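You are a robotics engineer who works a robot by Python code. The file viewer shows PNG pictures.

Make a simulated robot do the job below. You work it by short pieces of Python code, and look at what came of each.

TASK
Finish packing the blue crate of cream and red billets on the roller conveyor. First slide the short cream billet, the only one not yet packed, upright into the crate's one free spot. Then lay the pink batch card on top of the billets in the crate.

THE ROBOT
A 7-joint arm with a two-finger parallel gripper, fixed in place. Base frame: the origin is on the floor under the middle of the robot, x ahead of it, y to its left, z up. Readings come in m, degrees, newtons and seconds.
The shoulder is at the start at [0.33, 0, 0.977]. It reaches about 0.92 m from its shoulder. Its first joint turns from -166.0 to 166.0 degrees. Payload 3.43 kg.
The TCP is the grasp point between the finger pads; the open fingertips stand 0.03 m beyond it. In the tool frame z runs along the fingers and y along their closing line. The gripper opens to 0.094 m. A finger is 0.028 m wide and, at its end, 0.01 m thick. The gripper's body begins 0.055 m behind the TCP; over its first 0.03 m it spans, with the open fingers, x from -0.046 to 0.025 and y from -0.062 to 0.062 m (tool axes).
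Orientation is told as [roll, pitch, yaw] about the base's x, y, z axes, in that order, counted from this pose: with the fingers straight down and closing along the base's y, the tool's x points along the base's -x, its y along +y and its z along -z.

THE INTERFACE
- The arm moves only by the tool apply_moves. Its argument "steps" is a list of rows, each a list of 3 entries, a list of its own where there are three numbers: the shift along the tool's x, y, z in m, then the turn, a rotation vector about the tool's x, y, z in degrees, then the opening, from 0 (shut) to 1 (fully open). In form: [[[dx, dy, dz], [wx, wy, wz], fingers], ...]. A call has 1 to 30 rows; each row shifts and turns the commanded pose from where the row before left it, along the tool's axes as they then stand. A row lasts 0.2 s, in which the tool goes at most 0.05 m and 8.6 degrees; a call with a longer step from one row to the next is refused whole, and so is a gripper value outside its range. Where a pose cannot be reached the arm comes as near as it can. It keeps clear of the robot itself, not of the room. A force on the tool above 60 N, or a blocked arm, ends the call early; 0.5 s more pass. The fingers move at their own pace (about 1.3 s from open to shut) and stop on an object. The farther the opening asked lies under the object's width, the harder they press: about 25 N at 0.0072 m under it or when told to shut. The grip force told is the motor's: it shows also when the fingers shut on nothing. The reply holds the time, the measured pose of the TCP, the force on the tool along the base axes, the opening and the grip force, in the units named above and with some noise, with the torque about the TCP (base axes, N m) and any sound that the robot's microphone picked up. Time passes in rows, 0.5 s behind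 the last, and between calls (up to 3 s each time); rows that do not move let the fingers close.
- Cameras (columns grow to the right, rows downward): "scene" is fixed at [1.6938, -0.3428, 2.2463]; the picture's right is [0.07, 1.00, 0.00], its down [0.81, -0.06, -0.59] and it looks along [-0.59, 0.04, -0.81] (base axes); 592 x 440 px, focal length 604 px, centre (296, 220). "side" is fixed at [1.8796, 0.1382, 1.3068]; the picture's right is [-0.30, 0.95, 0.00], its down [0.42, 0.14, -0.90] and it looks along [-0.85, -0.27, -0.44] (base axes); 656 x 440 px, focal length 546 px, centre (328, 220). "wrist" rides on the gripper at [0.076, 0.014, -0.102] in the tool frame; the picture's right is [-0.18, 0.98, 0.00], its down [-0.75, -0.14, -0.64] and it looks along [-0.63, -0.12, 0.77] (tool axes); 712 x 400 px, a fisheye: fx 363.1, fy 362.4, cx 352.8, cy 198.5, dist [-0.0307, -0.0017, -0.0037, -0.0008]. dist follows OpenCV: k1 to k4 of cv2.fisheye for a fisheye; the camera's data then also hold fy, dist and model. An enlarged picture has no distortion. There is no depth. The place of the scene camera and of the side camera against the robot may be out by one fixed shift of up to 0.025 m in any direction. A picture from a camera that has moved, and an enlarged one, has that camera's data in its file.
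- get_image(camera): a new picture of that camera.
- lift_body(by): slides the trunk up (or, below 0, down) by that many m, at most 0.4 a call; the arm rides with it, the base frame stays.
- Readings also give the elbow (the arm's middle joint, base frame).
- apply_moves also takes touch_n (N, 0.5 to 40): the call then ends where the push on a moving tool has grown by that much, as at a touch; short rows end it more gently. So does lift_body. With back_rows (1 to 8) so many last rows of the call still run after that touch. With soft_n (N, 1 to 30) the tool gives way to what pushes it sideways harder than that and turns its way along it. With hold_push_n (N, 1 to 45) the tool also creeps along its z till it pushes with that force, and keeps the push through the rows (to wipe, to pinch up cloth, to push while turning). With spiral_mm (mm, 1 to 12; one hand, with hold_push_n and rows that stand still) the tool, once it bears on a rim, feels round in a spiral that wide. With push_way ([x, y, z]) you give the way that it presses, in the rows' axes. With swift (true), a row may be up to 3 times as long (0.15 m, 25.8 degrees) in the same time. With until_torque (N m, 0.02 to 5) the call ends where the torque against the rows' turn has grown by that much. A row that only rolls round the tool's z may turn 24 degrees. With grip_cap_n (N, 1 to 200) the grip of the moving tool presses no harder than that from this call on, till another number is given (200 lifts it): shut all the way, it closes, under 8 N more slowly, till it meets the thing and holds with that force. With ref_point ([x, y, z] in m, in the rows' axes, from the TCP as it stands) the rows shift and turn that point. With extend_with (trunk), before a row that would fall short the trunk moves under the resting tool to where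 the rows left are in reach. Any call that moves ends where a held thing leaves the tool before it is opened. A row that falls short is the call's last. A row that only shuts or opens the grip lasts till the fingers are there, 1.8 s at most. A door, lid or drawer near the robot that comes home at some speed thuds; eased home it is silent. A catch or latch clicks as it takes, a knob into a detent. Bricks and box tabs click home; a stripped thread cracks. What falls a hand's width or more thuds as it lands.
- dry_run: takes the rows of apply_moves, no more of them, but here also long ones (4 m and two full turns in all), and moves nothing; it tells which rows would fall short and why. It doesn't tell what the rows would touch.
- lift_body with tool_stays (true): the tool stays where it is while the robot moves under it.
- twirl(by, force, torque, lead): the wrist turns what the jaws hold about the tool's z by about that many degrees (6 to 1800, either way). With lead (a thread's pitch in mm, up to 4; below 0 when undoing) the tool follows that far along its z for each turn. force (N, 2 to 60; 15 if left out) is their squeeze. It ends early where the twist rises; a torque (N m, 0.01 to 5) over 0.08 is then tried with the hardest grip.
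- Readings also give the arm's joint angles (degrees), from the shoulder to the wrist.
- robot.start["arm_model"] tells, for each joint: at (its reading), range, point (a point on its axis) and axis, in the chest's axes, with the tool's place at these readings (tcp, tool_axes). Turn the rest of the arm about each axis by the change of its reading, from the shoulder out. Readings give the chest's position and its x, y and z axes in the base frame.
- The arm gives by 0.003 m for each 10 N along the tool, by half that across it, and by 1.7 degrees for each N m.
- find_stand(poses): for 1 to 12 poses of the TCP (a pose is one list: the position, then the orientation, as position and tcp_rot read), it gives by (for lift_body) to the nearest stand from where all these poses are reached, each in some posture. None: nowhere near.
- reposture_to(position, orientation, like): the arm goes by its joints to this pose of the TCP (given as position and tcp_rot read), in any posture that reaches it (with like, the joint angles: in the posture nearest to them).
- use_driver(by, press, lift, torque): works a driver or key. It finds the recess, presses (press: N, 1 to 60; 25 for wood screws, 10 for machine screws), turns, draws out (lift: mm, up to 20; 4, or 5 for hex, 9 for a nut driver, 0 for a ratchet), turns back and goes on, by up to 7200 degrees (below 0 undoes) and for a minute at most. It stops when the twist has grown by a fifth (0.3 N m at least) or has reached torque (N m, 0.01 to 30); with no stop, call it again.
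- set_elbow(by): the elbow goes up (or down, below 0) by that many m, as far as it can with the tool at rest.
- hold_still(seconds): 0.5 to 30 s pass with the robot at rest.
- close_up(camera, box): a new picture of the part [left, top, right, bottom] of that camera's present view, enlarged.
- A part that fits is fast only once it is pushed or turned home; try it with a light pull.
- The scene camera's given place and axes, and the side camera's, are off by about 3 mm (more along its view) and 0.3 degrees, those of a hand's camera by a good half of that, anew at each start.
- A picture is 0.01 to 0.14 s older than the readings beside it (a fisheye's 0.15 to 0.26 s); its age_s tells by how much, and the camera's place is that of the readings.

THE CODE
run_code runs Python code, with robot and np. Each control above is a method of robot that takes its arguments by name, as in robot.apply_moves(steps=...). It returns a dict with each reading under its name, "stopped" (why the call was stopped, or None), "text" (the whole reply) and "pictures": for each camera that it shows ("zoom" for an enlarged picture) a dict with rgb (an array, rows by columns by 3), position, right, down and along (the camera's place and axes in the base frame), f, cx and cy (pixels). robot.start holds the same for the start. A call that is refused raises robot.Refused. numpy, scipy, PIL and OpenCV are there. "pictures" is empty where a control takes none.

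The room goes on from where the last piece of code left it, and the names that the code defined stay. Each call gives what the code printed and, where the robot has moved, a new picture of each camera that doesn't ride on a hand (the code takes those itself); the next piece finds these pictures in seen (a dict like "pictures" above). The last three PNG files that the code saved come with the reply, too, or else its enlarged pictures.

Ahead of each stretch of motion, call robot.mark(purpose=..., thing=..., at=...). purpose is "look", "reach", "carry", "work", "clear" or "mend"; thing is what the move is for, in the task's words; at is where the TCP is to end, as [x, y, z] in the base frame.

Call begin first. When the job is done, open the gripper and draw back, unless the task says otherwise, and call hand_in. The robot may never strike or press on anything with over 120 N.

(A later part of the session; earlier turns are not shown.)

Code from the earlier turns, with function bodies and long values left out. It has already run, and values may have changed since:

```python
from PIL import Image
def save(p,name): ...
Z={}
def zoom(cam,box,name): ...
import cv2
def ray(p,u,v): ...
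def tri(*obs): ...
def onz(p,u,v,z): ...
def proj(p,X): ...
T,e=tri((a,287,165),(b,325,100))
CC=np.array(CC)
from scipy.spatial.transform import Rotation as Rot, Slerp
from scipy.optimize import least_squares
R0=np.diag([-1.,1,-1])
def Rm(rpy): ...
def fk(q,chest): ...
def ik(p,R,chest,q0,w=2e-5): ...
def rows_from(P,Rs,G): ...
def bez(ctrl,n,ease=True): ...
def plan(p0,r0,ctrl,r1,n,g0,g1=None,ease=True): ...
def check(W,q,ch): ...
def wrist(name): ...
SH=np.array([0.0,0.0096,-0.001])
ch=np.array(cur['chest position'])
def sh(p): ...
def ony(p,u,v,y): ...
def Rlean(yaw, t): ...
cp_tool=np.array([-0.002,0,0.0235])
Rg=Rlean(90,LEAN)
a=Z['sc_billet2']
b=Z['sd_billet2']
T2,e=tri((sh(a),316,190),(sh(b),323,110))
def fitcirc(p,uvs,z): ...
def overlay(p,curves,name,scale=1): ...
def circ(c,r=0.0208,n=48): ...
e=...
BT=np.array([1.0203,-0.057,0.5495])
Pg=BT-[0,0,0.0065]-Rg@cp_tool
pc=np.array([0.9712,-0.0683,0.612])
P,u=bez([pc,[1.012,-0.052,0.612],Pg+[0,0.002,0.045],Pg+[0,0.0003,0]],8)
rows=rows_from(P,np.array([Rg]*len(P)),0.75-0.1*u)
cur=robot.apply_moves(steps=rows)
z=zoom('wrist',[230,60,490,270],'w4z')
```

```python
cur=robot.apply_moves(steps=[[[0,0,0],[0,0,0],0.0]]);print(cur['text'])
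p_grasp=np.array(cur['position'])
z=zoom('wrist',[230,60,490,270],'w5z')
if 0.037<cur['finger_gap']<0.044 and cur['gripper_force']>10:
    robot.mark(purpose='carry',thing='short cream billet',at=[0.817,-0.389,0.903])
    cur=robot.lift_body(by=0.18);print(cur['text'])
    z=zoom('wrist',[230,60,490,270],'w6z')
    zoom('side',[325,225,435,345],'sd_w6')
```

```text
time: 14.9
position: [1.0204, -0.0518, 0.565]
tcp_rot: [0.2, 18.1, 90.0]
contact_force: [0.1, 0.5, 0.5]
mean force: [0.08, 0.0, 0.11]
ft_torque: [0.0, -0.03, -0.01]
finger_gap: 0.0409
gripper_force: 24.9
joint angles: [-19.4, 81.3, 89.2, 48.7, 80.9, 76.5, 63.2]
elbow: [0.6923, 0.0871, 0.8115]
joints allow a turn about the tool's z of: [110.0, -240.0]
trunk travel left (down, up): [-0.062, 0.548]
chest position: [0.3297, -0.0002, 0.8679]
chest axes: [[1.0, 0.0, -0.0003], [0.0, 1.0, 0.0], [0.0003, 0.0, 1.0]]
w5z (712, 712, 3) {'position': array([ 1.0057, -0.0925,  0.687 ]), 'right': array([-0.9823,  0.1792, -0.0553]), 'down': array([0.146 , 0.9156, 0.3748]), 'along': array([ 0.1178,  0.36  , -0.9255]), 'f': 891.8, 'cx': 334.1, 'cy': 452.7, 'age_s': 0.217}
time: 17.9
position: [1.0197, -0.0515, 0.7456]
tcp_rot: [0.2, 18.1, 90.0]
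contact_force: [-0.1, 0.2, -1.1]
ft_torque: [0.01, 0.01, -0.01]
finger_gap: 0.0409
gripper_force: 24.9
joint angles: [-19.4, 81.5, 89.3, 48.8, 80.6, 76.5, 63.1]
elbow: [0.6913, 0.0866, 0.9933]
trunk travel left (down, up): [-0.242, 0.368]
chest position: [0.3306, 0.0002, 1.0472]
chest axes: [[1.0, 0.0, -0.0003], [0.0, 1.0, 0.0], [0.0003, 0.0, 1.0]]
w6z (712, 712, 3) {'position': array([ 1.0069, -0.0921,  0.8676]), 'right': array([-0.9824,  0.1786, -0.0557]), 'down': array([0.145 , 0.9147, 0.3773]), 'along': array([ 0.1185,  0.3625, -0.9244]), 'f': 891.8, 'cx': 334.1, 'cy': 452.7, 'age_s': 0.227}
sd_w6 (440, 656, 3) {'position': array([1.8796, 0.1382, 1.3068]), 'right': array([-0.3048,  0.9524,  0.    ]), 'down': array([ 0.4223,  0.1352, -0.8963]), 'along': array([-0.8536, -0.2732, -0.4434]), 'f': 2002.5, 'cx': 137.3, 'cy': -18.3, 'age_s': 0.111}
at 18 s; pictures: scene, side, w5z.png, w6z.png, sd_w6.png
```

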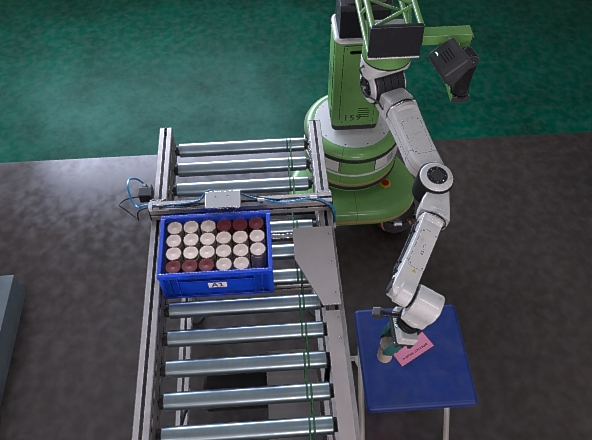

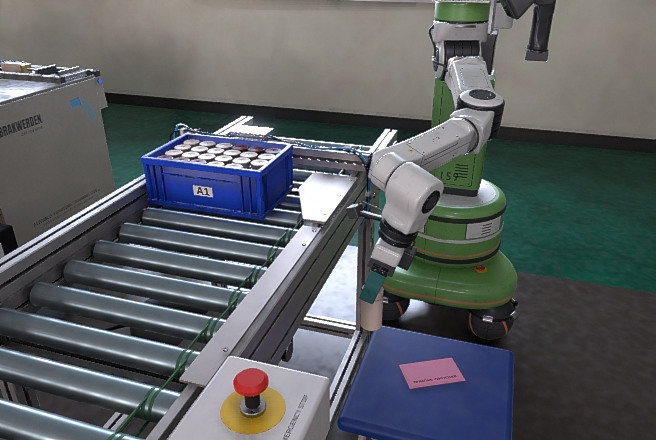

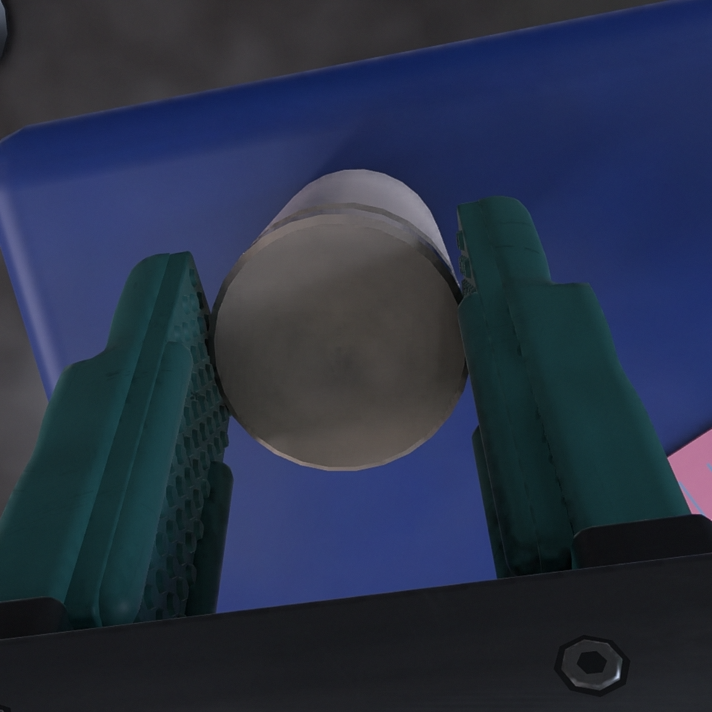

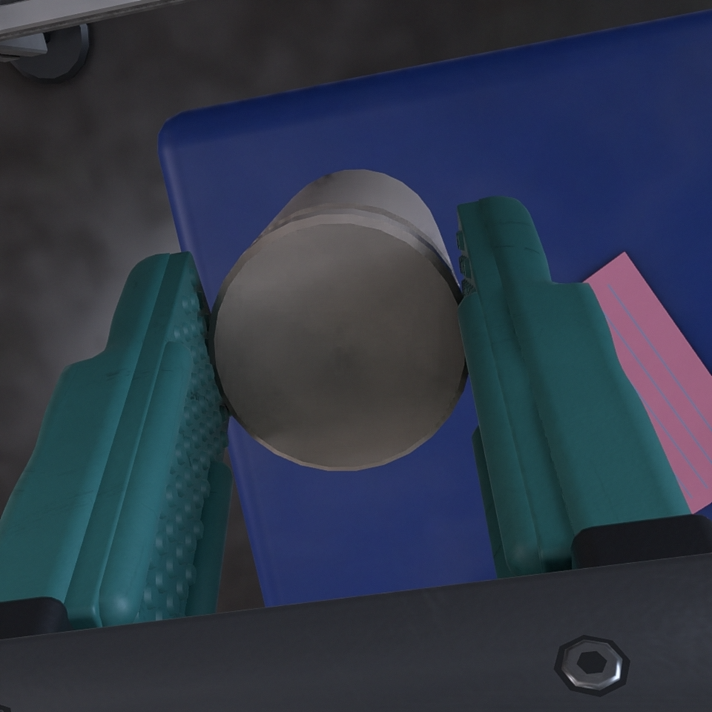

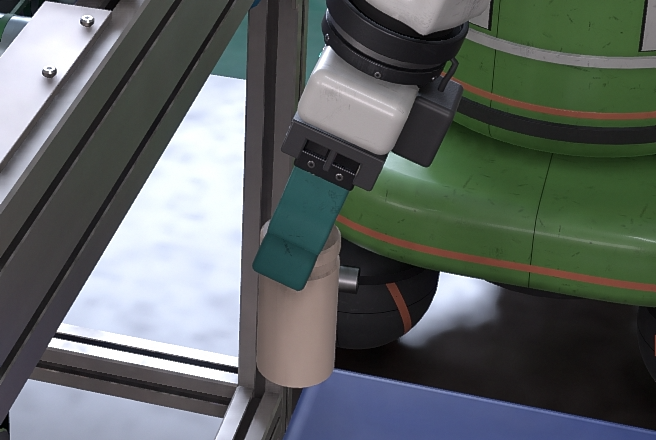

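```python
a=sh(Z['sc_slot'])
N={k:onz(a,*uv,0.8595) for k,uv in dict(b34=(158,271),b24=(154,156),b25=(304,146),b15=(298,33),b14=(148,43)).items()}
print(N,onz(a,398,313,0.869),onz(a,300,320,0.869),onz(a,393,200,0.869))
slot=N['b34']+N['b25']-N['b24'];print(slot)
off=np.array([0,-0.005,-0.016])
Ph=np.array([slot[0],slot[1]+0.005,0.984])
pc=np.array([1.0204,-0.0515,0.7455])
P,u=bez([pc,[1.0,-0.045,1.02],[0.87,-0.25,1.08],Ph+[0,0.01,0.06],Ph],19)
print(P)
rows=rows_from(P,np.array([Rg]*len(P)),0*u)
d=robot.dry_run(steps=rows)['text'];print(d)
ok=all((p[2]-0.10>0.85 or p[1]>-0.11) for p in P) and all((p[2]-0.10>0.88 or p[1]>-0.31) for p in P)
if ok and d.startswith('every'):
    cur=robot.apply_moves(steps=rows);print(cur['text'],Ph)
    zoom('wrist',[230,20,490,270],'w7z')
    zoom('side',[215,85,315,185],'sd_w7');zoom('scene',[220,205,300,280],'sc_w7')
```

```text
{'b34': array([ 0.8172, -0.4404,  0.8595]), 'b24': array([ 0.7748, -0.441 ,  0.8595]), 'b25': array([ 0.7743, -0.3942,  0.8595]), 'b15': array([ 0.7313, -0.3948,  0.8595]), 'b14': array([ 0.7319, -0.4422,  0.8595])} [ 0.8431 -0.3674  0.869 ] [ 0.8436 -0.3971  0.869 ] [ 0.8024 -0.3672  0.869 ]
[ 0.8166 -0.3936  0.8595]
[[ 1.0204 -0.0515  0.7455]
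 [ 1.0197 -0.0514  0.7547]
 [ 1.0179 -0.0517  0.7729]
 [ 1.0143 -0.0535  0.8002]
 [ 1.0079 -0.059   0.8359]
 [ 0.9994 -0.068   0.8704]
 [ 0.9889 -0.081   0.9031]
 [ 0.9764 -0.0978  0.9333]
 [ 0.9622 -0.1182  0.9602]
 [ 0.9466 -0.1419  0.9835]
 [ 0.93   -0.1683  1.0029]
 [ 0.9128 -0.1969  1.0181]
 [ 0.8952 -0.2272  1.0291]
 [ 0.8777 -0.2587  1.0357]
 [ 0.8605 -0.2911  1.0376]
 [ 0.844  -0.3237  1.034 ]
 [ 0.8292 -0.3553  1.0231]
 [ 0.8204 -0.3763  1.0078]
 [ 0.8171 -0.3861  0.9928]
 [ 0.8166 -0.3886  0.984 ]]
every row is in reach
time: 22.2
position: [0.8168, -0.3889, 0.9842]
tcp_rot: [0.2, 18.0, 89.9]
contact_force: [-0.7, 1.4, -1.7]
ft_torque: [0.0, 0.02, 0.04]
finger_gap: 0.0409
gripper_force: 24.6
joint angles: [-4.7, 105.2, 85.6, 88.6, 73.1, 76.6, 5.2]
elbow: [0.6842, -0.01, 1.1458]
joints allow a turn about the tool's z of: [170.0, -160.0]
trunk travel left (down, up): [-0.242, 0.368]
chest position: [0.3306, 0.0001, 1.0469]
chest axes: [[1.0, -0.0001, -0.0003], [0.0001, 1.0, 0.0], [0.0003, 0.0, 1.0]] [ 0.8166 -0.3886  0.984 ]
w7z (712, 712, 3) {'position': array([ 0.8036, -0.4296,  1.1047]), 'right': array([-0.9823,  0.1792, -0.0539]), 'down': array([0.1463, 0.9151, 0.3759]), 'along': array([ 0.1167,  0.3613, -0.9251]), 'f': 854.0, 'cx': 333.8, 'cy': 511.9, 'age_s': 0.235}
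sd_w7 (440, 656, 3) {'position': array([1.8796, 0.1382, 1.3068]), 'right': array([-0.3048,  0.9524,  0.    ]), 'down': array([ 0.4223,  0.1352, -0.8963]), 'along': array([-0.8536, -0.2732, -0.4434]), 'f': 2403.0, 'cx': 605.2, 'cy': 594.0, 'age_s': 0.119}
sc_w7 (440, 592, 3) {'position': array([ 1.6938, -0.3428,  2.2463]), 'right': array([0.0684, 0.9977, 0.    ]), 'down': array([ 0.8062, -0.0553, -0.5891]), 'along': array([-0.5877,  0.0403, -0.8081]), 'f': 3546.1, 'cx': 507.2, 'cy': 88.0, 'age_s': 0.133}
at 22 s; pictures: scene, side, w7z.png, sd_w7.png, sc_w7.png
```

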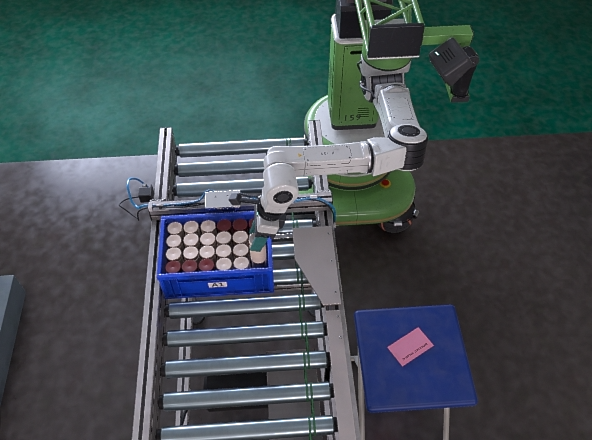

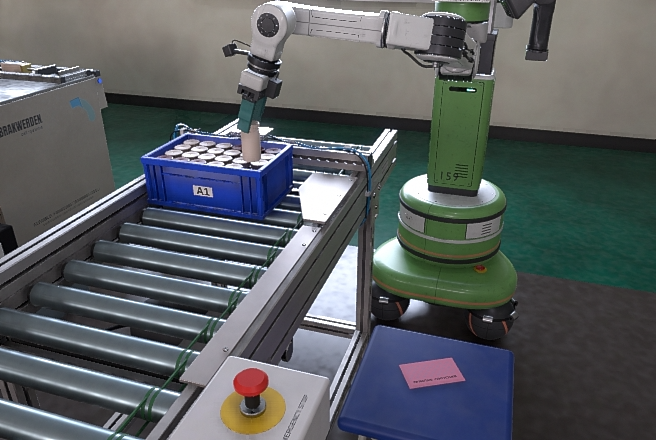

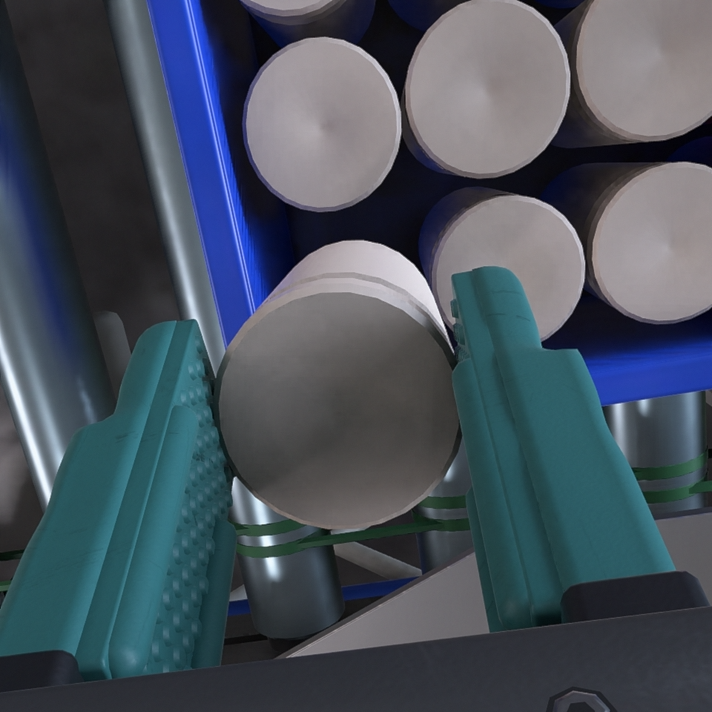

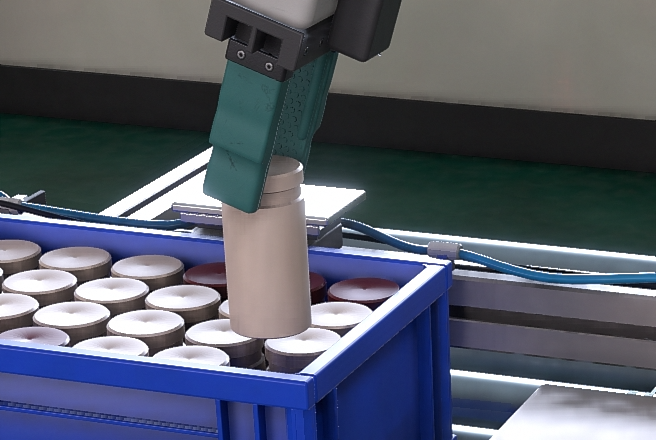

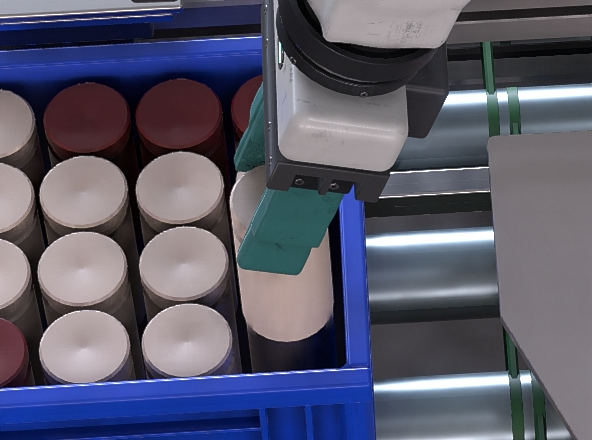

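```python
z=Z['w7z'];a=sh(Z['sc_w7']);b=sh(Z['sd_w7'])
from scipy.ndimage import map_coordinates, gaussian_filter
def edgefit(p,c,r,a0=0,a1=360,dr=0.003,sign=-1):
    g=gaussian_filter(np.asarray(p['rgb']).astype(float)[:,:,0],1.0)
    pts=[]
    for t in np.radians(np.linspace(a0,a1,60)):
        rr=np.linspace(r-dr,r+dr,61)
        X=np.stack([c[0]+rr*np.cos(t),c[1]+rr*np.sin(t),c[2]+0*rr],1)
        uv=proj(p,X);v=map_coordinates(g,[uv[:,1],uv[:,0]],order=1,mode='nearest')
        k=np.argmax(sign*np.gradient(v));pts.append(X[k,:2])
    pts=np.array(pts)
    s=least_squares(lambda q:np.linalg.norm(pts-q[:2],axis=1)-q[2],np.r_[c[:2],r],loss='soft_l1',f_scale=1e-4)
    s2=least_squares(lambda q:np.linalg.norm(pts-q[:2],axis=1)-r,c[:2],loss='soft_l1',f_scale=1e-4)
    return s.x,s2.x,np.median(np.abs(s.fun))
for k,uv in dict(b34=(323,128),b24=(488,92),b15=(668,246),b14=(660,50)).items():
    X=onz(z,*uv,0.8595);print(k,X,X-N[k])
print('b34',edgefit(z,np.r_[N['b34'][:2],0.858],0.021))
print('b25',fitcirc(z,[(434,265),(445,226),(470,203),(505,194),(550,206),(576,235),(585,272),(575,310),(548,337)],0.858))
for zz in (0.884,0.886):
    print('foot',edgefit(z,np.array([0.8166,-0.3936,zz]),0.021,205,320))
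print('top',fitcirc(z,[(217,400),(240,488),(280,518),(340,530),(400,512),(440,475),(460,410)],0.9665))
print('wall',[onz(z,*uv,0.869) for uv in ((186,0),(220,160),(252,310))],[onz(z,*uv,0.869) for uv in ((585,372),(710,349))])
pc=np.array(cur['position'])
c=pc+off
overlay(z,[circ(c-[0,0,0.0015],0.021),circ(c-[0,0,0.082],0.021)]+[circ(np.r_[N[k][:2],0.858],0.021) for k in N],'o1.png')
overlay(a,[circ(c-[0,0,0.0015],0.021),circ(c-[0,0,0.082],0.021)]+[circ(np.r_[N[k][:2],0.858],0.021) for k in N],'o2.png',2)
overlay(b,[circ(c-[0,0,0.0015],0.021),circ(c-[0,0,0.082],0.021)]+[circ(np.r_[N[k][:2],0.858],0.021) for k in N],'o3.png',2)
```

```text
b34 [ 0.8178 -0.4413  0.8595] [ 0.0007 -0.001  -0.    ]
b24 [ 0.7746 -0.4419  0.8595] [-0.0003 -0.0009 -0.    ]
b15 [ 0.7314 -0.3958  0.8595] [ 0.    -0.001 -0.   ]
b14 [ 0.7315 -0.4435  0.8595] [-0.0004 -0.0013 -0.    ]
b34 (array([ 0.8181, -0.4417,  0.0209]), array([ 0.8182, -0.4417]), np.float64(0.00016755974239323658))
b25 (array([ 0.7745, -0.3954,  0.0213]), np.float64(0.0009338150334785959))
foot (array([ 0.8171, -0.3929,  0.0214]), array([ 0.817 , -0.3934]), np.float64(4.413249817231818e-05))
foot (array([ 0.817 , -0.3932,  0.0212]), array([ 0.8169, -0.3935]), np.float64(4.3560350833814904e-05))
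top (array([ 0.8178, -0.3921,  0.0204]), np.float64(0.00045599499736823437))
wall [array([ 0.8447, -0.4747,  0.869 ]), array([ 0.8448, -0.4383,  0.869 ]), array([ 0.8448, -0.3997,  0.869 ])] [array([ 0.7575, -0.3675,  0.869 ]), array([ 0.7242, -0.3682,  0.869 ])]
at 22 s; pictures: o1.png, o2.png, o3.png
```

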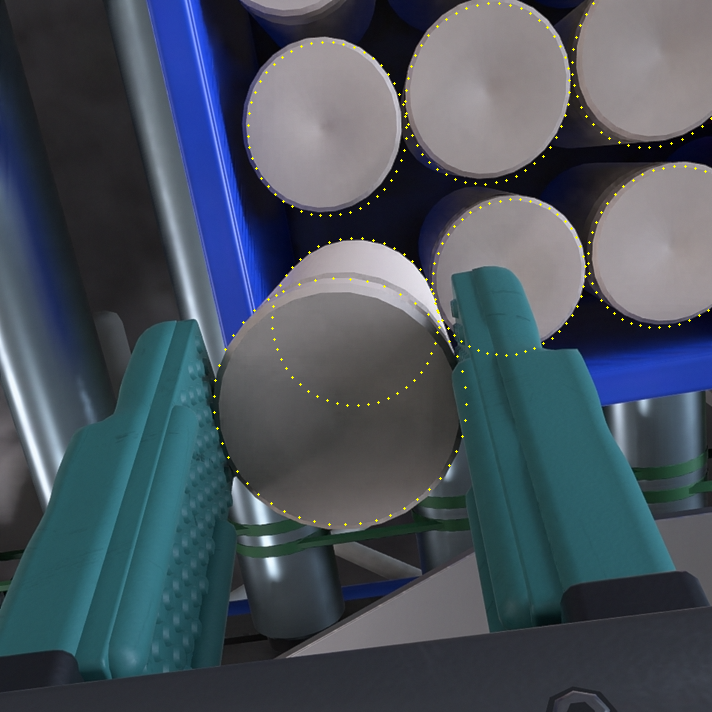

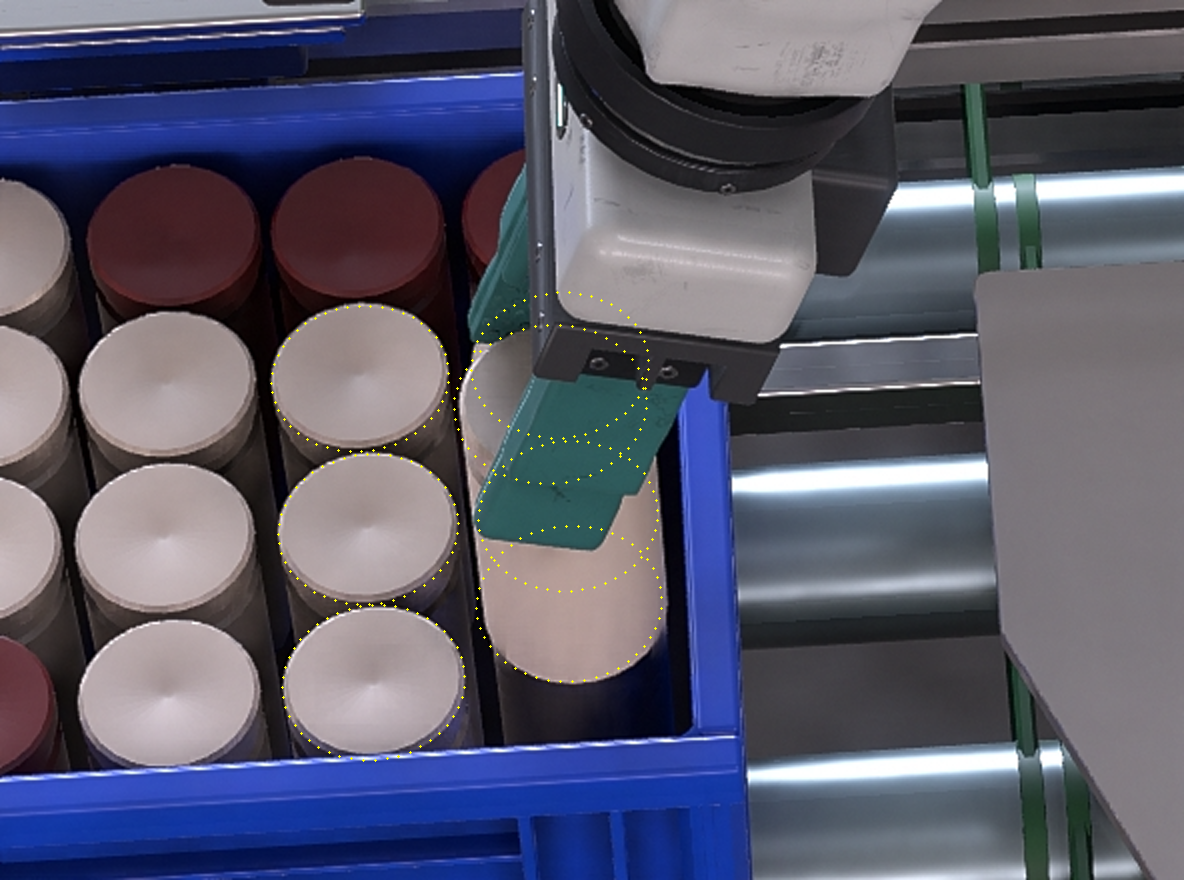

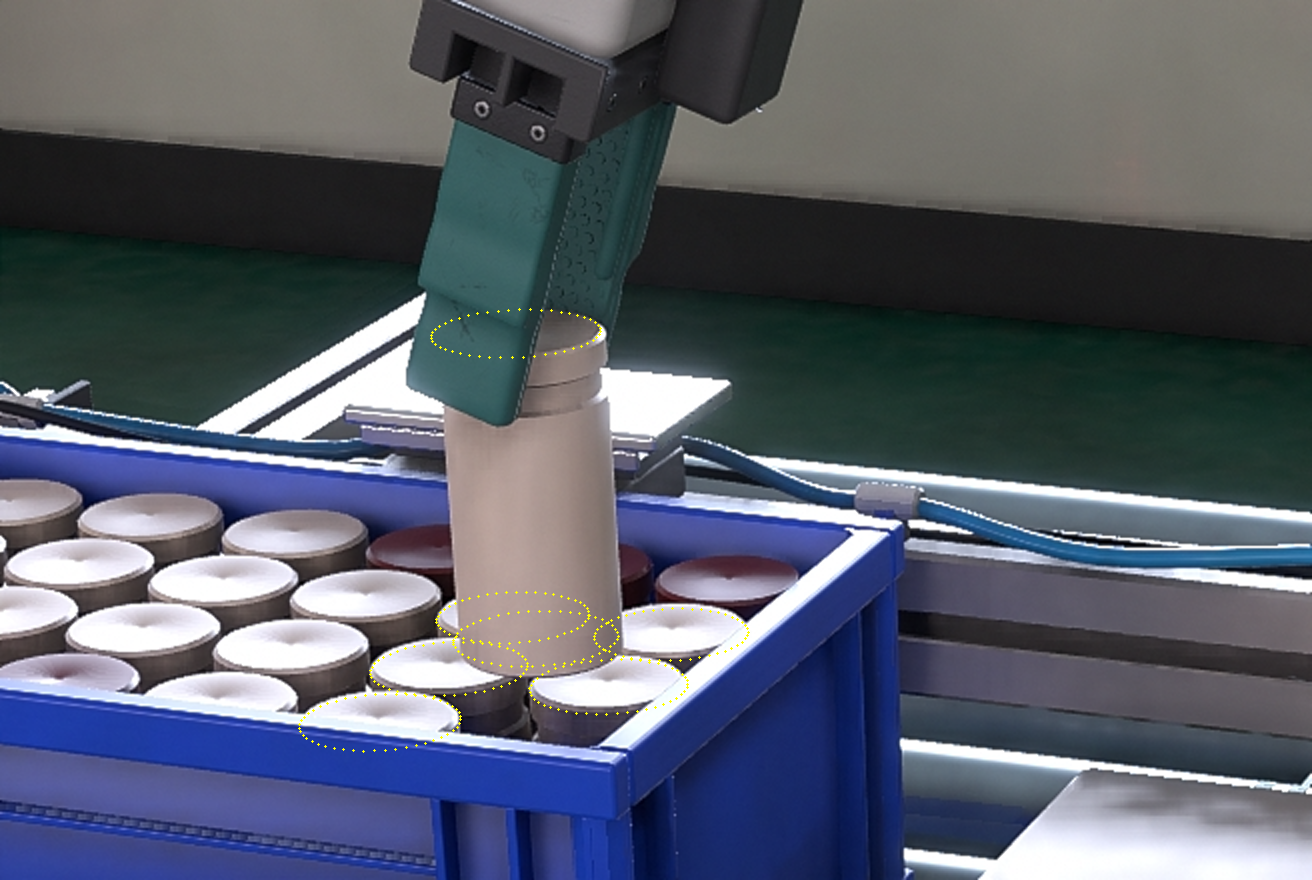

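```python
D=np.array([[0,0,0],[0.0012,-0.0002,-0.005],[0.002,-0.0003,-0.01]]+[[0.002,-0.0003,-zz] for zz in np.linspace(0.015,0.0805,14)])
rows=rows_from(pc+D,np.array([Rg]*len(D)),np.zeros(len(D)))
robot.mark(purpose='carry',thing='short cream billet',at=[float(x) for x in pc+D[-1]])
cur=robot.apply_moves(steps=rows,touch_n=4);print(cur['text'])
zoom('wrist',[200,20,520,290],'w8z')
zoom('side',[215,115,300,185],'sd_w8');zoom('scene',[220,215,300,290],'sc_w8')
```

```text
time: 26.0
position: [0.8184, -0.3891, 0.903]
tcp_rot: [0.2, 18.0, 89.9]
contact_force: [-0.1, 0.5, -2.0]
ft_torque: [-0.03, 0.0, -0.03]
finger_gap: 0.0409
gripper_force: 25.0
joint angles: [-5.4, 99.3, 91.6, 92.2, 79.5, 70.1, 3.8]
elbow: [0.6964, -0.0016, 1.1046]
joints allow a turn about the tool's z of: [170.0, -180.0]
trunk travel left (down, up): [-0.242, 0.368]
chest position: [0.3306, 0.0002, 1.0468]
chest axes: [[1.0, 0.0, -0.0003], [0.0, 1.0, 0.0001], [0.0003, -0.0001, 1.0]]
w8z (712, 712, 3) {'position': array([ 0.8035, -0.429 ,  1.0239]), 'right': array([-0.9824,  0.1788, -0.0532]), 'down': array([0.1462, 0.9151, 0.3758]), 'along': array([ 0.1159,  0.3614, -0.9251]), 'f': 672.7, 'cx': 336.8, 'cy': 461.8, 'age_s': 0.21}
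sd_w8 (440, 656, 3) {'position': array([1.8796, 0.1382, 1.3068]), 'right': array([-0.3048,  0.9524,  0.    ]), 'down': array([ 0.4223,  0.1352, -0.8963]), 'along': array([-0.8536, -0.2732, -0.4434]), 'f': 3432.9, 'cx': 771.1, 'cy': 660.0, 'age_s': 0.128}
sc_w8 (440, 592, 3) {'position': array([ 1.6938, -0.3428,  2.2463]), 'right': array([0.0684, 0.9977, 0.    ]), 'down': array([ 0.8062, -0.0553, -0.5891]), 'along': array([-0.5877,  0.0403, -0.8081]), 'f': 3546.1, 'cx': 507.2, 'cy': 29.3, 'age_s': 0.109}
at 26 s; pictures: scene, side, w8z.png, sd_w8.png, sc_w8.png
```

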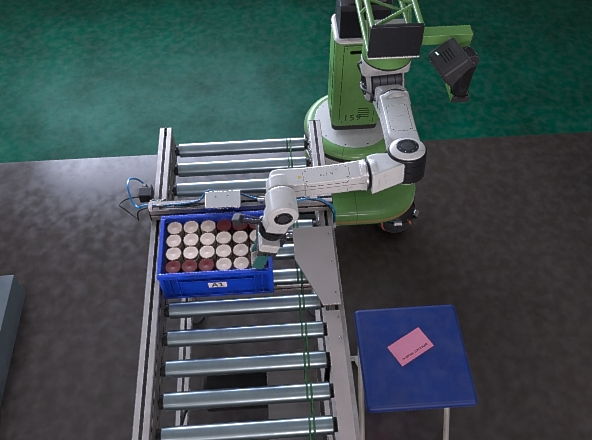

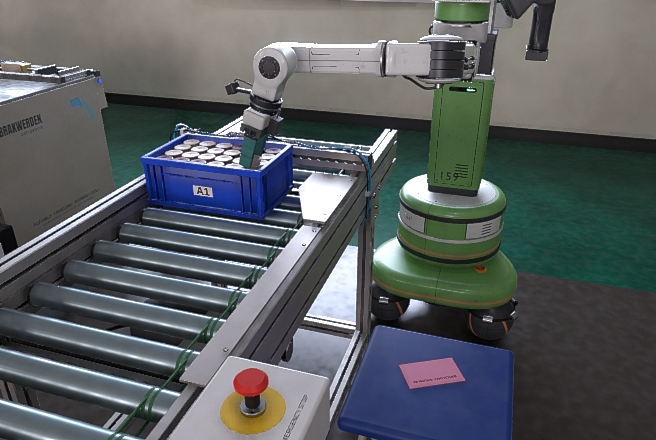

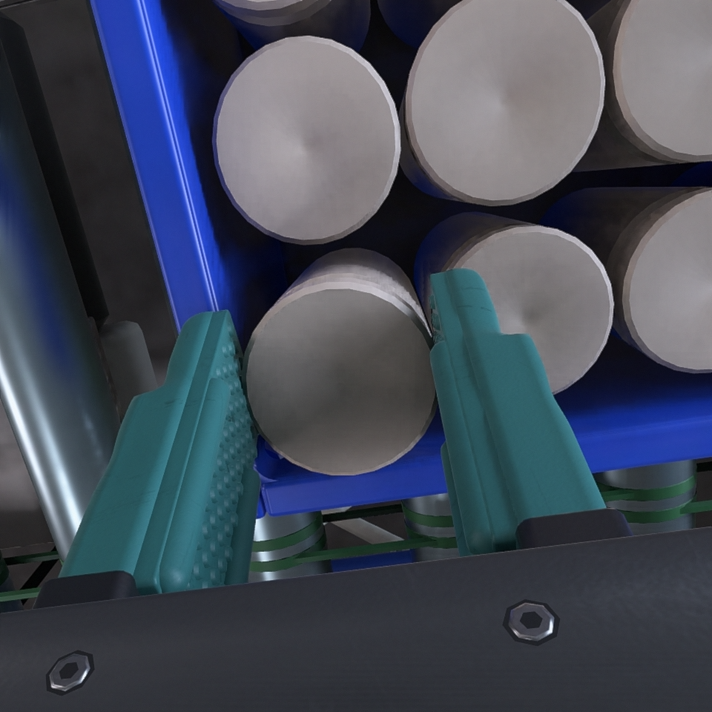

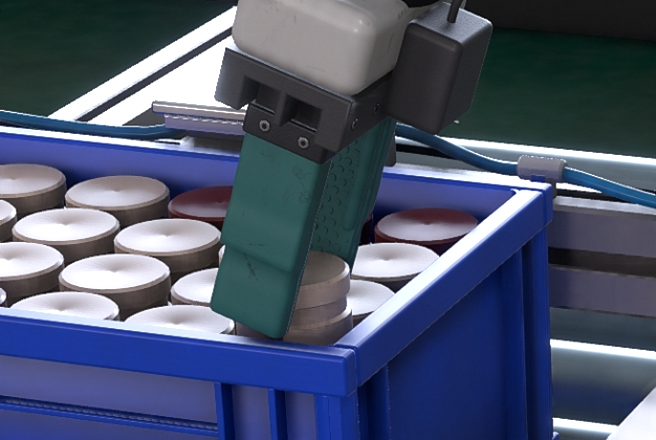

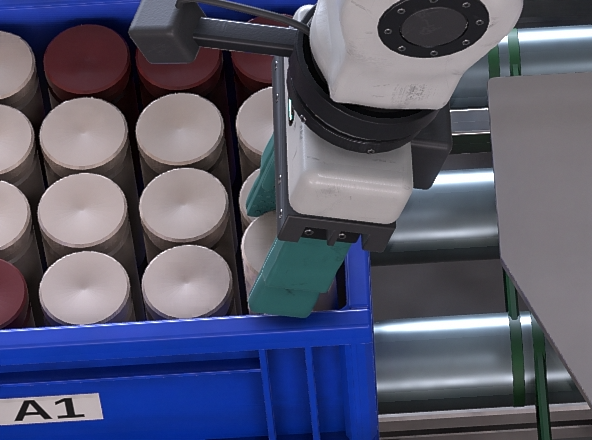

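```python
robot.mark(purpose='clear',thing='short cream billet',at=[float(x) for x in cur['position']])
cur=robot.apply_moves(steps=[[[0,0,0],[0,0,0],0.52]]);print(cur['text'])
zoom('wrist',[200,20,520,290],'w9z')
zoom('side',[215,115,300,185],'sd_w9');zoom('scene',[380,320,445,372],'sc_card2')
```

```text
time: 26.9
position: [0.8184, -0.3892, 0.9041]
tcp_rot: [0.2, 18.0, 90.0]
contact_force: [-0.4, -0.9, 0.0]
mean force: [0.12, 0.09, -0.51]
ft_torque: [-0.02, 0.02, -0.03]
finger_gap: 0.0492
gripper_force: 0.1
joint angles: [-5.4, 99.3, 91.5, 92.3, 79.4, 70.1, 3.7]
elbow: [0.6964, -0.0016, 1.1046]
joints allow a turn about the tool's z of: [170.0, -180.0]
trunk travel left (down, up): [-0.242, 0.368]
chest position: [0.3305, 0.0002, 1.0469]
chest axes: [[1.0, 0.0, -0.0002], [0.0, 1.0, 0.0], [0.0002, 0.0, 1.0]]
w9z (712, 712, 3) {'position': array([ 0.8028, -0.431 ,  1.0246]), 'right': array([-0.9829,  0.1768, -0.0519]), 'down': array([0.1445, 0.9149, 0.377 ]), 'along': array([ 0.1141,  0.3631, -0.9248]), 'f': 672.7, 'cx': 336.8, 'cy': 461.8, 'age_s': 0.24}
sd_w9 (440, 656, 3) {'position': array([1.8796, 0.1382, 1.3068]), 'right': array([-0.3048,  0.9524,  0.    ]), 'down': array([ 0.4223,  0.1352, -0.8963]), 'along': array([-0.8536, -0.2732, -0.4434]), 'f': 3432.9, 'cx': 771.1, 'cy': 660.0, 'age_s': 0.124}
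sc_card2 (440, 592, 3) {'position': array([ 1.6938, -0.3428,  2.2463]), 'right': array([0.0684, 0.9977, 0.    ]), 'down': array([ 0.8062, -0.0553, -0.5891]), 'along': array([-0.5877,  0.0403, -0.8081]), 'f': 5114.5, 'cx': -689.8, 'cy': -846.2, 'age_s': 0.138}
at 27 s; pictures: scene, side, w9z.png, sd_w9.png, sc_card2.png
```

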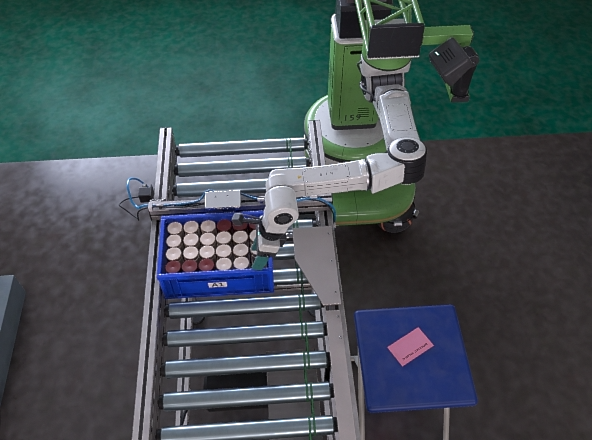

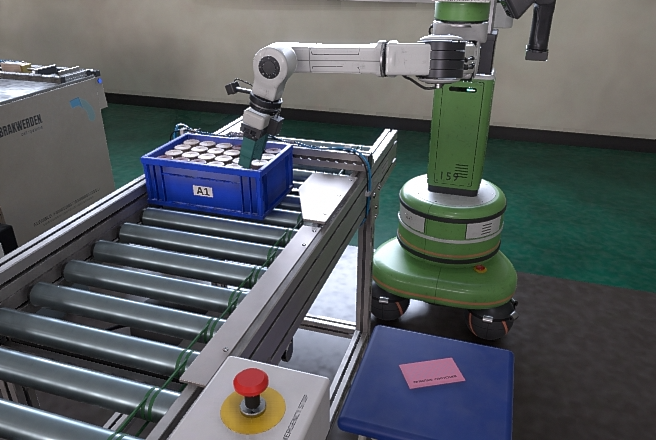

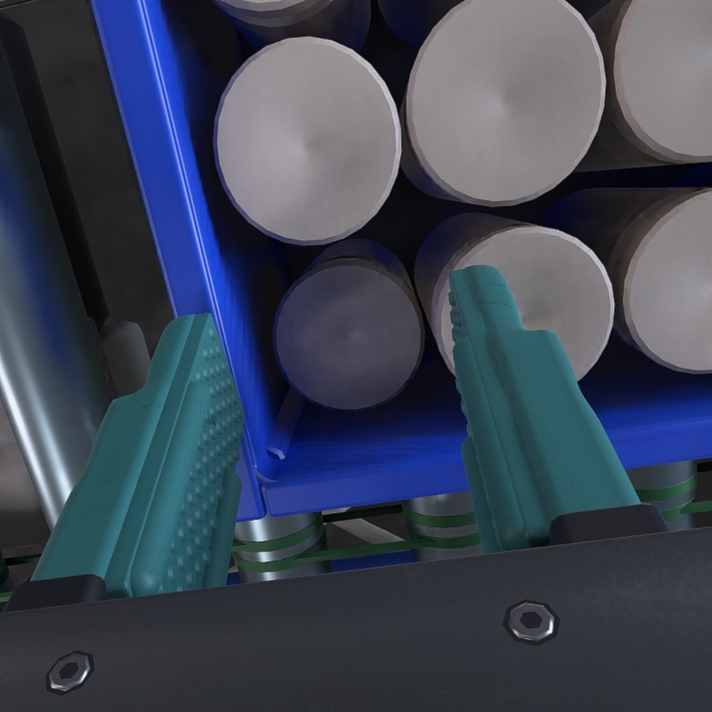

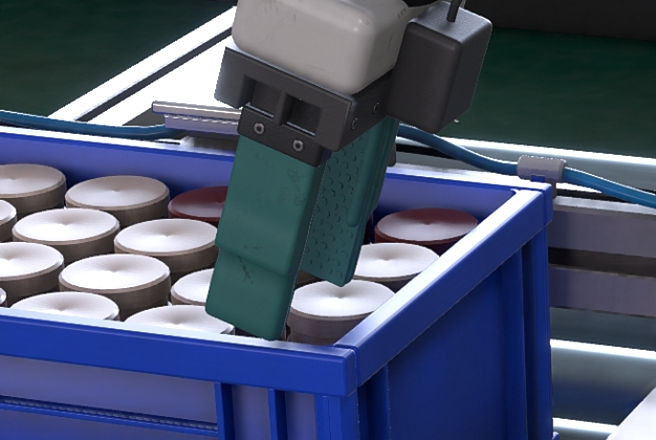

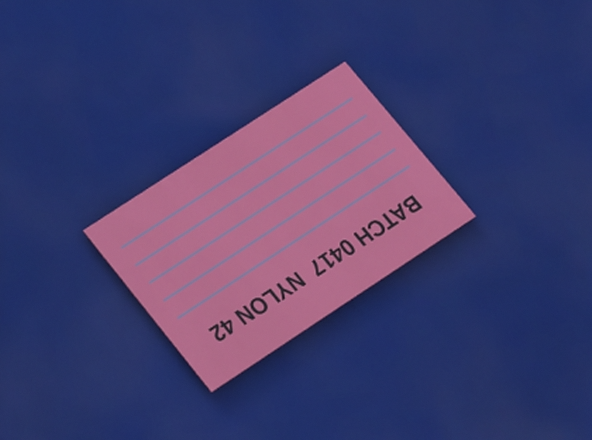

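```python
z=Z['w9z']
for zz in (0.832,0.836,0.84): print(zz,fitcirc(z,[(274,335),(293,282),(345,258),(400,279),(423,335),(402,387),(350,409),(297,388)],zz))
pc=np.array([0.8185,-0.3892,0.9038])
CT=np.array([0.9187,0.063,0.4675])
Pa=CT+[0,0,0.075]
P,u=bez([pc,pc+[0,0.02,0.12],[0.90,0.07,1.04],[0.919,0.07,0.80],Pa],22)
s=np.clip((u-0.04)/0.8,0,1);s=s*s*(3-2*s)
Rs=np.array([Rlean(90+29.4*x,18*(1-x)) for x in s])
Rs[0]=Rm([0.15,18.05,89.95])
rows=rows_from(P,Rs,0.52+0.48*s)
print(P)
campts2=np.array([[x,y,z_] for x in (0.06,0.1) for y in (-0.005,0.035) for z_ in (-0.09,-0.13)]+[[x,y,0.03] for x in (-0.014,0.014) for y in (-0.06,0.06)]+[[0.09*np.cos(t),0.09*np.sin(t),-0.165] for t in np.linspace(0,6.28,12)])
cl=min(np.hypot(np.maximum(C[:,1]+0.163,0),np.maximum(C[:,2]-0.817,0)).min() for C in (campts2@R_.T+p_ for p_,R_ in zip(P,Rs)));print('rail clearance',cl)
d=robot.dry_run(steps=rows+[[[0,0,0.05],[0,0,0],1]])['text'];print(d)
if cl>0.05 and d.startswith('every'):
    robot.mark(purpose='reach',thing='pink batch card',at=[0.9187,0.063,0.496])
    cur=robot.apply_moves(steps=rows);print(cur['text'],Pa)
    wrist('w10');zoom('wrist',[200,0,520,250],'w10z');zoom('side',[375,290,495,405],'sd_w10')
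```

```text
0.832 (array([ 0.8165, -0.3931,  0.0216]), np.float64(0.00021700207925507906))
0.836 (array([ 0.8162, -0.3939,  0.0212]), np.float64(0.00021249528581647123))
0.84 (array([ 0.8159, -0.3947,  0.0207]), np.float64(0.00020798849234695063))
[[ 0.8185 -0.3892  0.9038]
 [ 0.8187 -0.3863  0.9139]
 [ 0.8203 -0.3749  0.9315]
 [ 0.8244 -0.3503  0.9507]
 [ 0.8312 -0.312   0.9669]
 [ 0.8387 -0.2714  0.9756]
 [ 0.8467 -0.2301  0.9785]
 [ 0.8549 -0.1888  0.9762]
 [ 0.8633 -0.1481  0.9689]
 [ 0.8717 -0.1087  0.9562]
 [ 0.8798 -0.0716  0.9379]
 [ 0.8877 -0.0378  0.914 ]
 [ 0.8948 -0.0084  0.8846]
 [ 0.9011  0.0156  0.8505]
 [ 0.9063  0.0341  0.813 ]
 [ 0.9104  0.0473  0.7731]
 [ 0.9136  0.0561  0.7319]
 [ 0.9159  0.0612  0.6901]
 [ 0.9174  0.0636  0.648 ]
 [ 0.9183  0.0642  0.6058]
 [ 0.9186  0.0638  0.5742]
 [ 0.9187  0.0633  0.5531]
 [ 0.9187  0.063   0.5425]]
rail clearance 0.05378929852779335
every row is in reach
time: 32.1
position: [0.9206, 0.0634, 0.543]
tcp_rot: [-0.4, 0.0, 119.4]
contact_force: [-0.3, 0.7, -0.1]
ft_torque: [-0.02, 0.02, 0.01]
finger_gap: 0.0939
gripper_force: 0.0
joint angles: [-36.5, 65.3, 104.9, 67.4, 108.9, 67.7, 22.7]
elbow: [0.6194, 0.1695, 0.8826]
joints allow a turn about the tool's z of: [150.0, -210.0]
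trunk travel left (down, up): [-0.242, 0.368]
chest position: [0.3305, 0.0003, 1.0474]
chest axes: [[1.0, 0.0, -0.0002], [0.0, 1.0, -0.0001], [0.0002, 0.0001, 1.0]] [0.9187 0.063  0.5425]
w10z (712, 712, 3) {'position': array([ 0.9431, -0.0095,  0.6454]), 'right': array([-0.9468, -0.3218, -0.0046]), 'down': array([-0.2496,  0.7251,  0.6419]), 'along': array([-0.2032,  0.6089, -0.7668]), 'f': 653.9, 'cx': 336.7, 'cy': 528.2, 'age_s': 0.216}
sd_w10 (440, 656, 3) {'position': array([1.8796, 0.1382, 1.3068]), 'right': array([-0.3048,  0.9524,  0.    ]), 'down': array([ 0.4223,  0.1352, -0.8963]), 'along': array([-0.8536, -0.2732, -0.4434]), 'f': 2089.6, 'cx': -81.4, 'cy': -267.8, 'age_s': 0.134}
at 32 s; pictures: scene, side, w10.png, w10z.png, sd_w10.png
```

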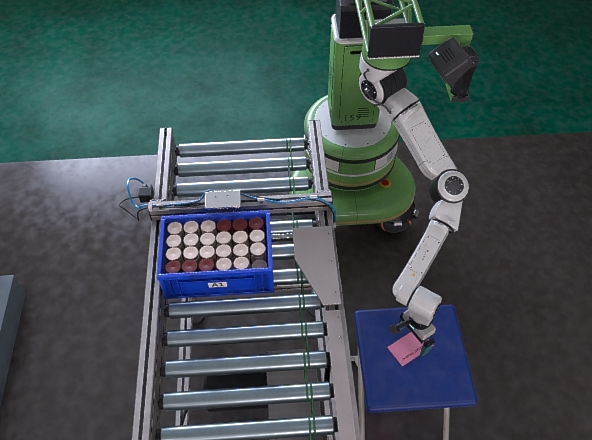

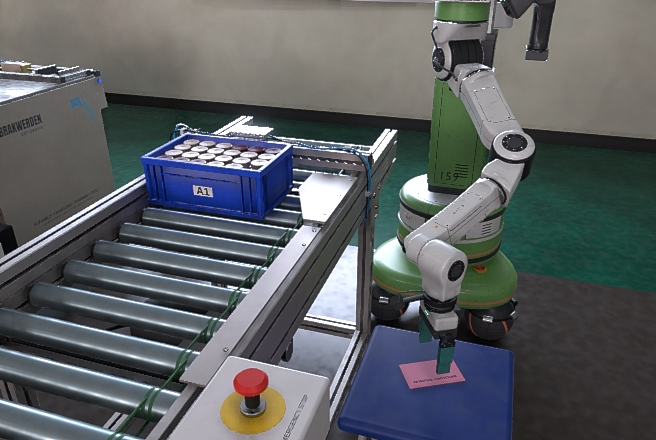

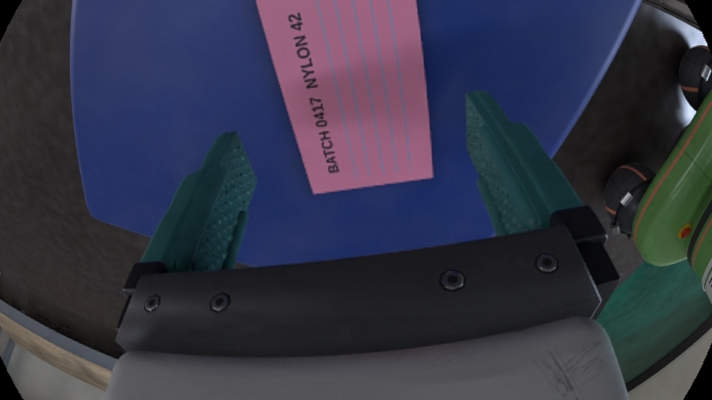

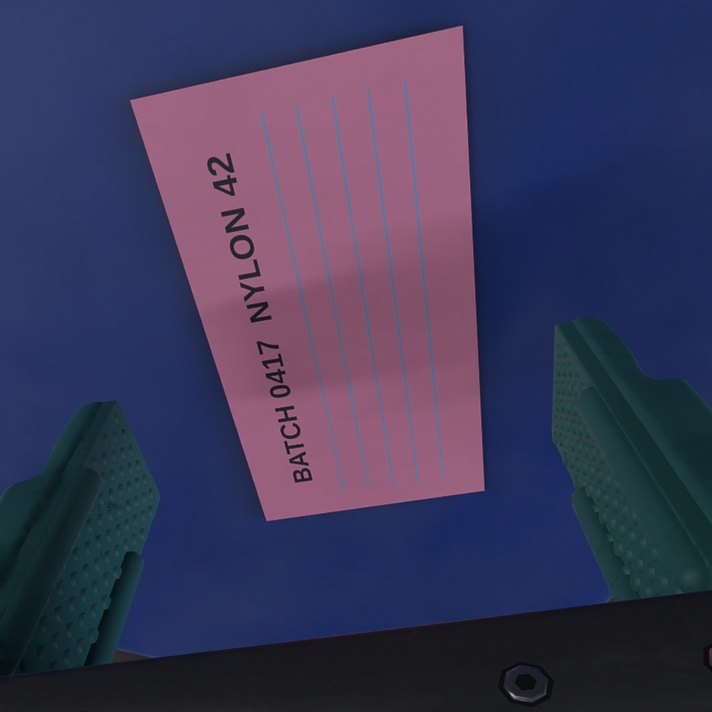

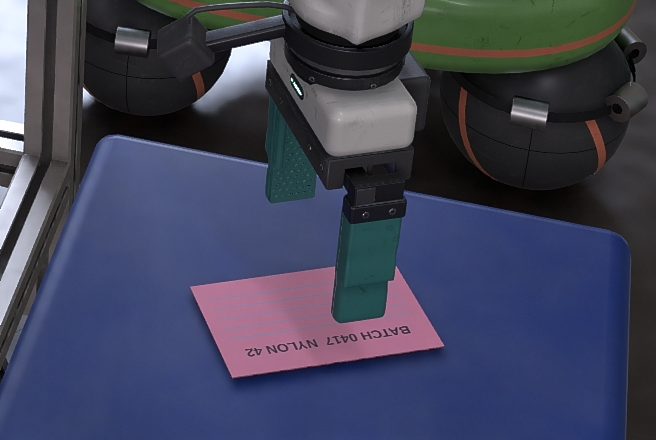

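```python
def avgcam(n=10):
    L=[robot.get_image(camera='wrist')['pictures']['wrist'] for _ in range(n)]
    return {k:np.mean([p[k] for p in L],0) for k in ('position','right','down','along')},np.std([p['right'][2] for p in L])
m,sd=avgcam();print(m,sd)
z=dict(Z['w10z']);z.update(m)
uvs=((463,26),(484.5,491),(267,521),(130,100))
for zz in (0.464,0.4675,0.471):
    C=np.array([onz(z,*uv,zz) for uv in uvs]);d=(C[1]-C[0]+C[2]-C[3])
    print(zz,C.mean(0),np.linalg.norm(C-np.roll(C,1,0),axis=1),np.degrees(np.arctan2(d[1],d[0])))
p,R,_,_=fk(np.array(cur['joint angles']),np.array(cur['chest position']));print(p,Rot.from_matrix(R@R0.T).as_euler('xyz',degrees=True))
zoom('side',[400,375,440,395],'sd_edge');zoom('scene',[150,195,290,305],'sc_crate3')
```

```text
{'position': array([ 0.9431, -0.0095,  0.6454]), 'right': array([-0.9468, -0.3218, -0.0046]), 'down': array([-0.2496,  0.7251,  0.6419]), 'along': array([-0.2032,  0.6089, -0.7668])} 0.0
0.464 [0.9175 0.0643 0.464 ] [0.0774 0.1294 0.0772 0.1293] 119.13557510677333
0.4675 [0.918  0.0629 0.4675] [0.0759 0.1269 0.0757 0.1268] 119.13557510677336
0.471 [0.9185 0.0615 0.471 ] [0.0744 0.1244 0.0742 0.1243] 119.13557510677332
[0.9194 0.0643 0.5443] [ -0.3096   0.0889 119.3451]
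sd_edge (440, 656, 3) {'position': array([1.8796, 0.1382, 1.3068]), 'right': array([-0.3048,  0.9524,  0.    ]), 'down': array([ 0.4223,  0.1352, -0.8963]), 'along': array([-0.8536, -0.2732, -0.4434]), 'f': 8738.2, 'cx': -1144.0, 'cy': -2420.0, 'age_s': 0.134}
sc_crate3 (440, 592, 3) {'position': array([ 1.6938, -0.3428,  2.2463]), 'right': array([0.0684, 0.9977, 0.    ]), 'down': array([ 0.8062, -0.0553, -0.5891]), 'along': array([-0.5877,  0.0403, -0.8081]), 'f': 2417.8, 'cx': 600.0, 'cy': 100.0, 'age_s': 0.115}
at 32 s; pictures: sd_edge.png, sc_crate3.png
```

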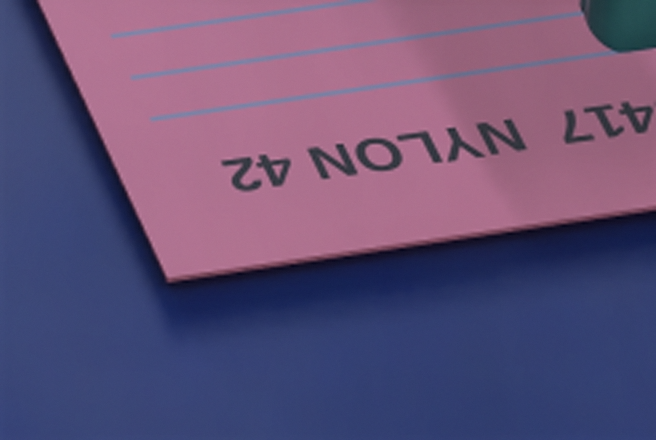

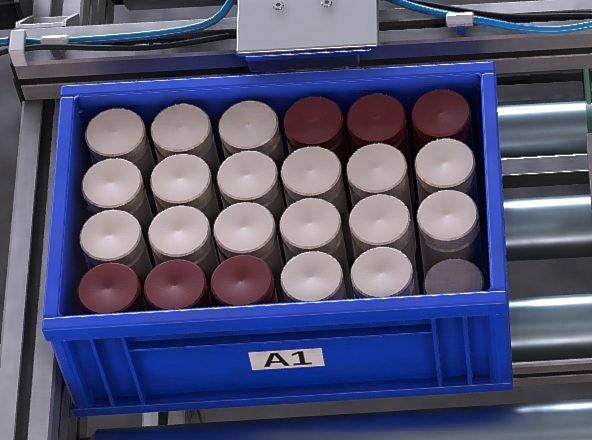

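```python
pc=np.array([0.9202,0.0636,0.543])
tgt=np.array([0.9182,0.063])
zs=list(np.linspace(0.543,0.503,9))+[0.501]+list(np.arange(0.500,0.4895,-0.001))
s=np.clip(np.arange(len(zs))/6,0,1)
P=np.array([np.r_[pc[:2]+(tgt-pc[:2])*x,zz] for x,zz in zip(s,zs)])
Rs=np.array([Rm([-0.33*(1-x),0.04*(1-x),119.37-0.1*x]) for x in s])
rows=rows_from(P,Rs,1-0.07*s)
cur=robot.apply_moves(steps=rows,touch_n=2.5);print(cur['text'])
zoom('wrist',[200,0,520,280],'w11z');zoom('side',[390,335,480,400],'sd_w11')
```

```text
time: 36.4
position: [0.9173, 0.0635, 0.4953]
tcp_rot: [0.0, -0.2, 119.2]
contact_force: [-0.2, 0.8, 1.6]
ft_torque: [0.05, -0.06, 0.0]
finger_gap: 0.0873
gripper_force: 0.0
joint angles: [-31.6, 61.4, 105.4, 56.7, 108.0, 62.9, 27.1]
elbow: [0.6226, 0.1371, 0.8584]
joints allow a turn about the tool's z of: [140.0, -210.0]
trunk travel left (down, up): [-0.242, 0.368]
chest position: [0.3305, 0.0003, 1.0474]
chest axes: [[1.0, 0.0, -0.0002], [0.0, 1.0, -0.0001], [0.0002, 0.0001, 1.0]]
stopped in row 19: the force on the tool changed by as much as was asked; the commanded pose now lies on the row's line, as far along as the tool got
w11z (712, 712, 3) {'position': array([ 0.9422, -0.0103,  0.5967]), 'right': array([-0.9474, -0.3202,  0.0009]), 'down': array([-0.2444,  0.7248,  0.6442]), 'along': array([-0.2069,  0.61  , -0.7649]), 'f': 653.9, 'cx': 336.7, 'cy': 497.6, 'age_s': 0.237}
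sd_w11 (440, 656, 3) {'position': array([1.8796, 0.1382, 1.3068]), 'right': array([-0.3048,  0.9524,  0.    ]), 'down': array([ 0.4223,  0.1352, -0.8963]), 'along': array([-0.8536, -0.2732, -0.4434]), 'f': 3696.9, 'cx': -396.3, 'cy': -778.5, 'age_s': 0.122}
at 36 s; pictures: scene, side, w11z.png, sd_w11.png
```

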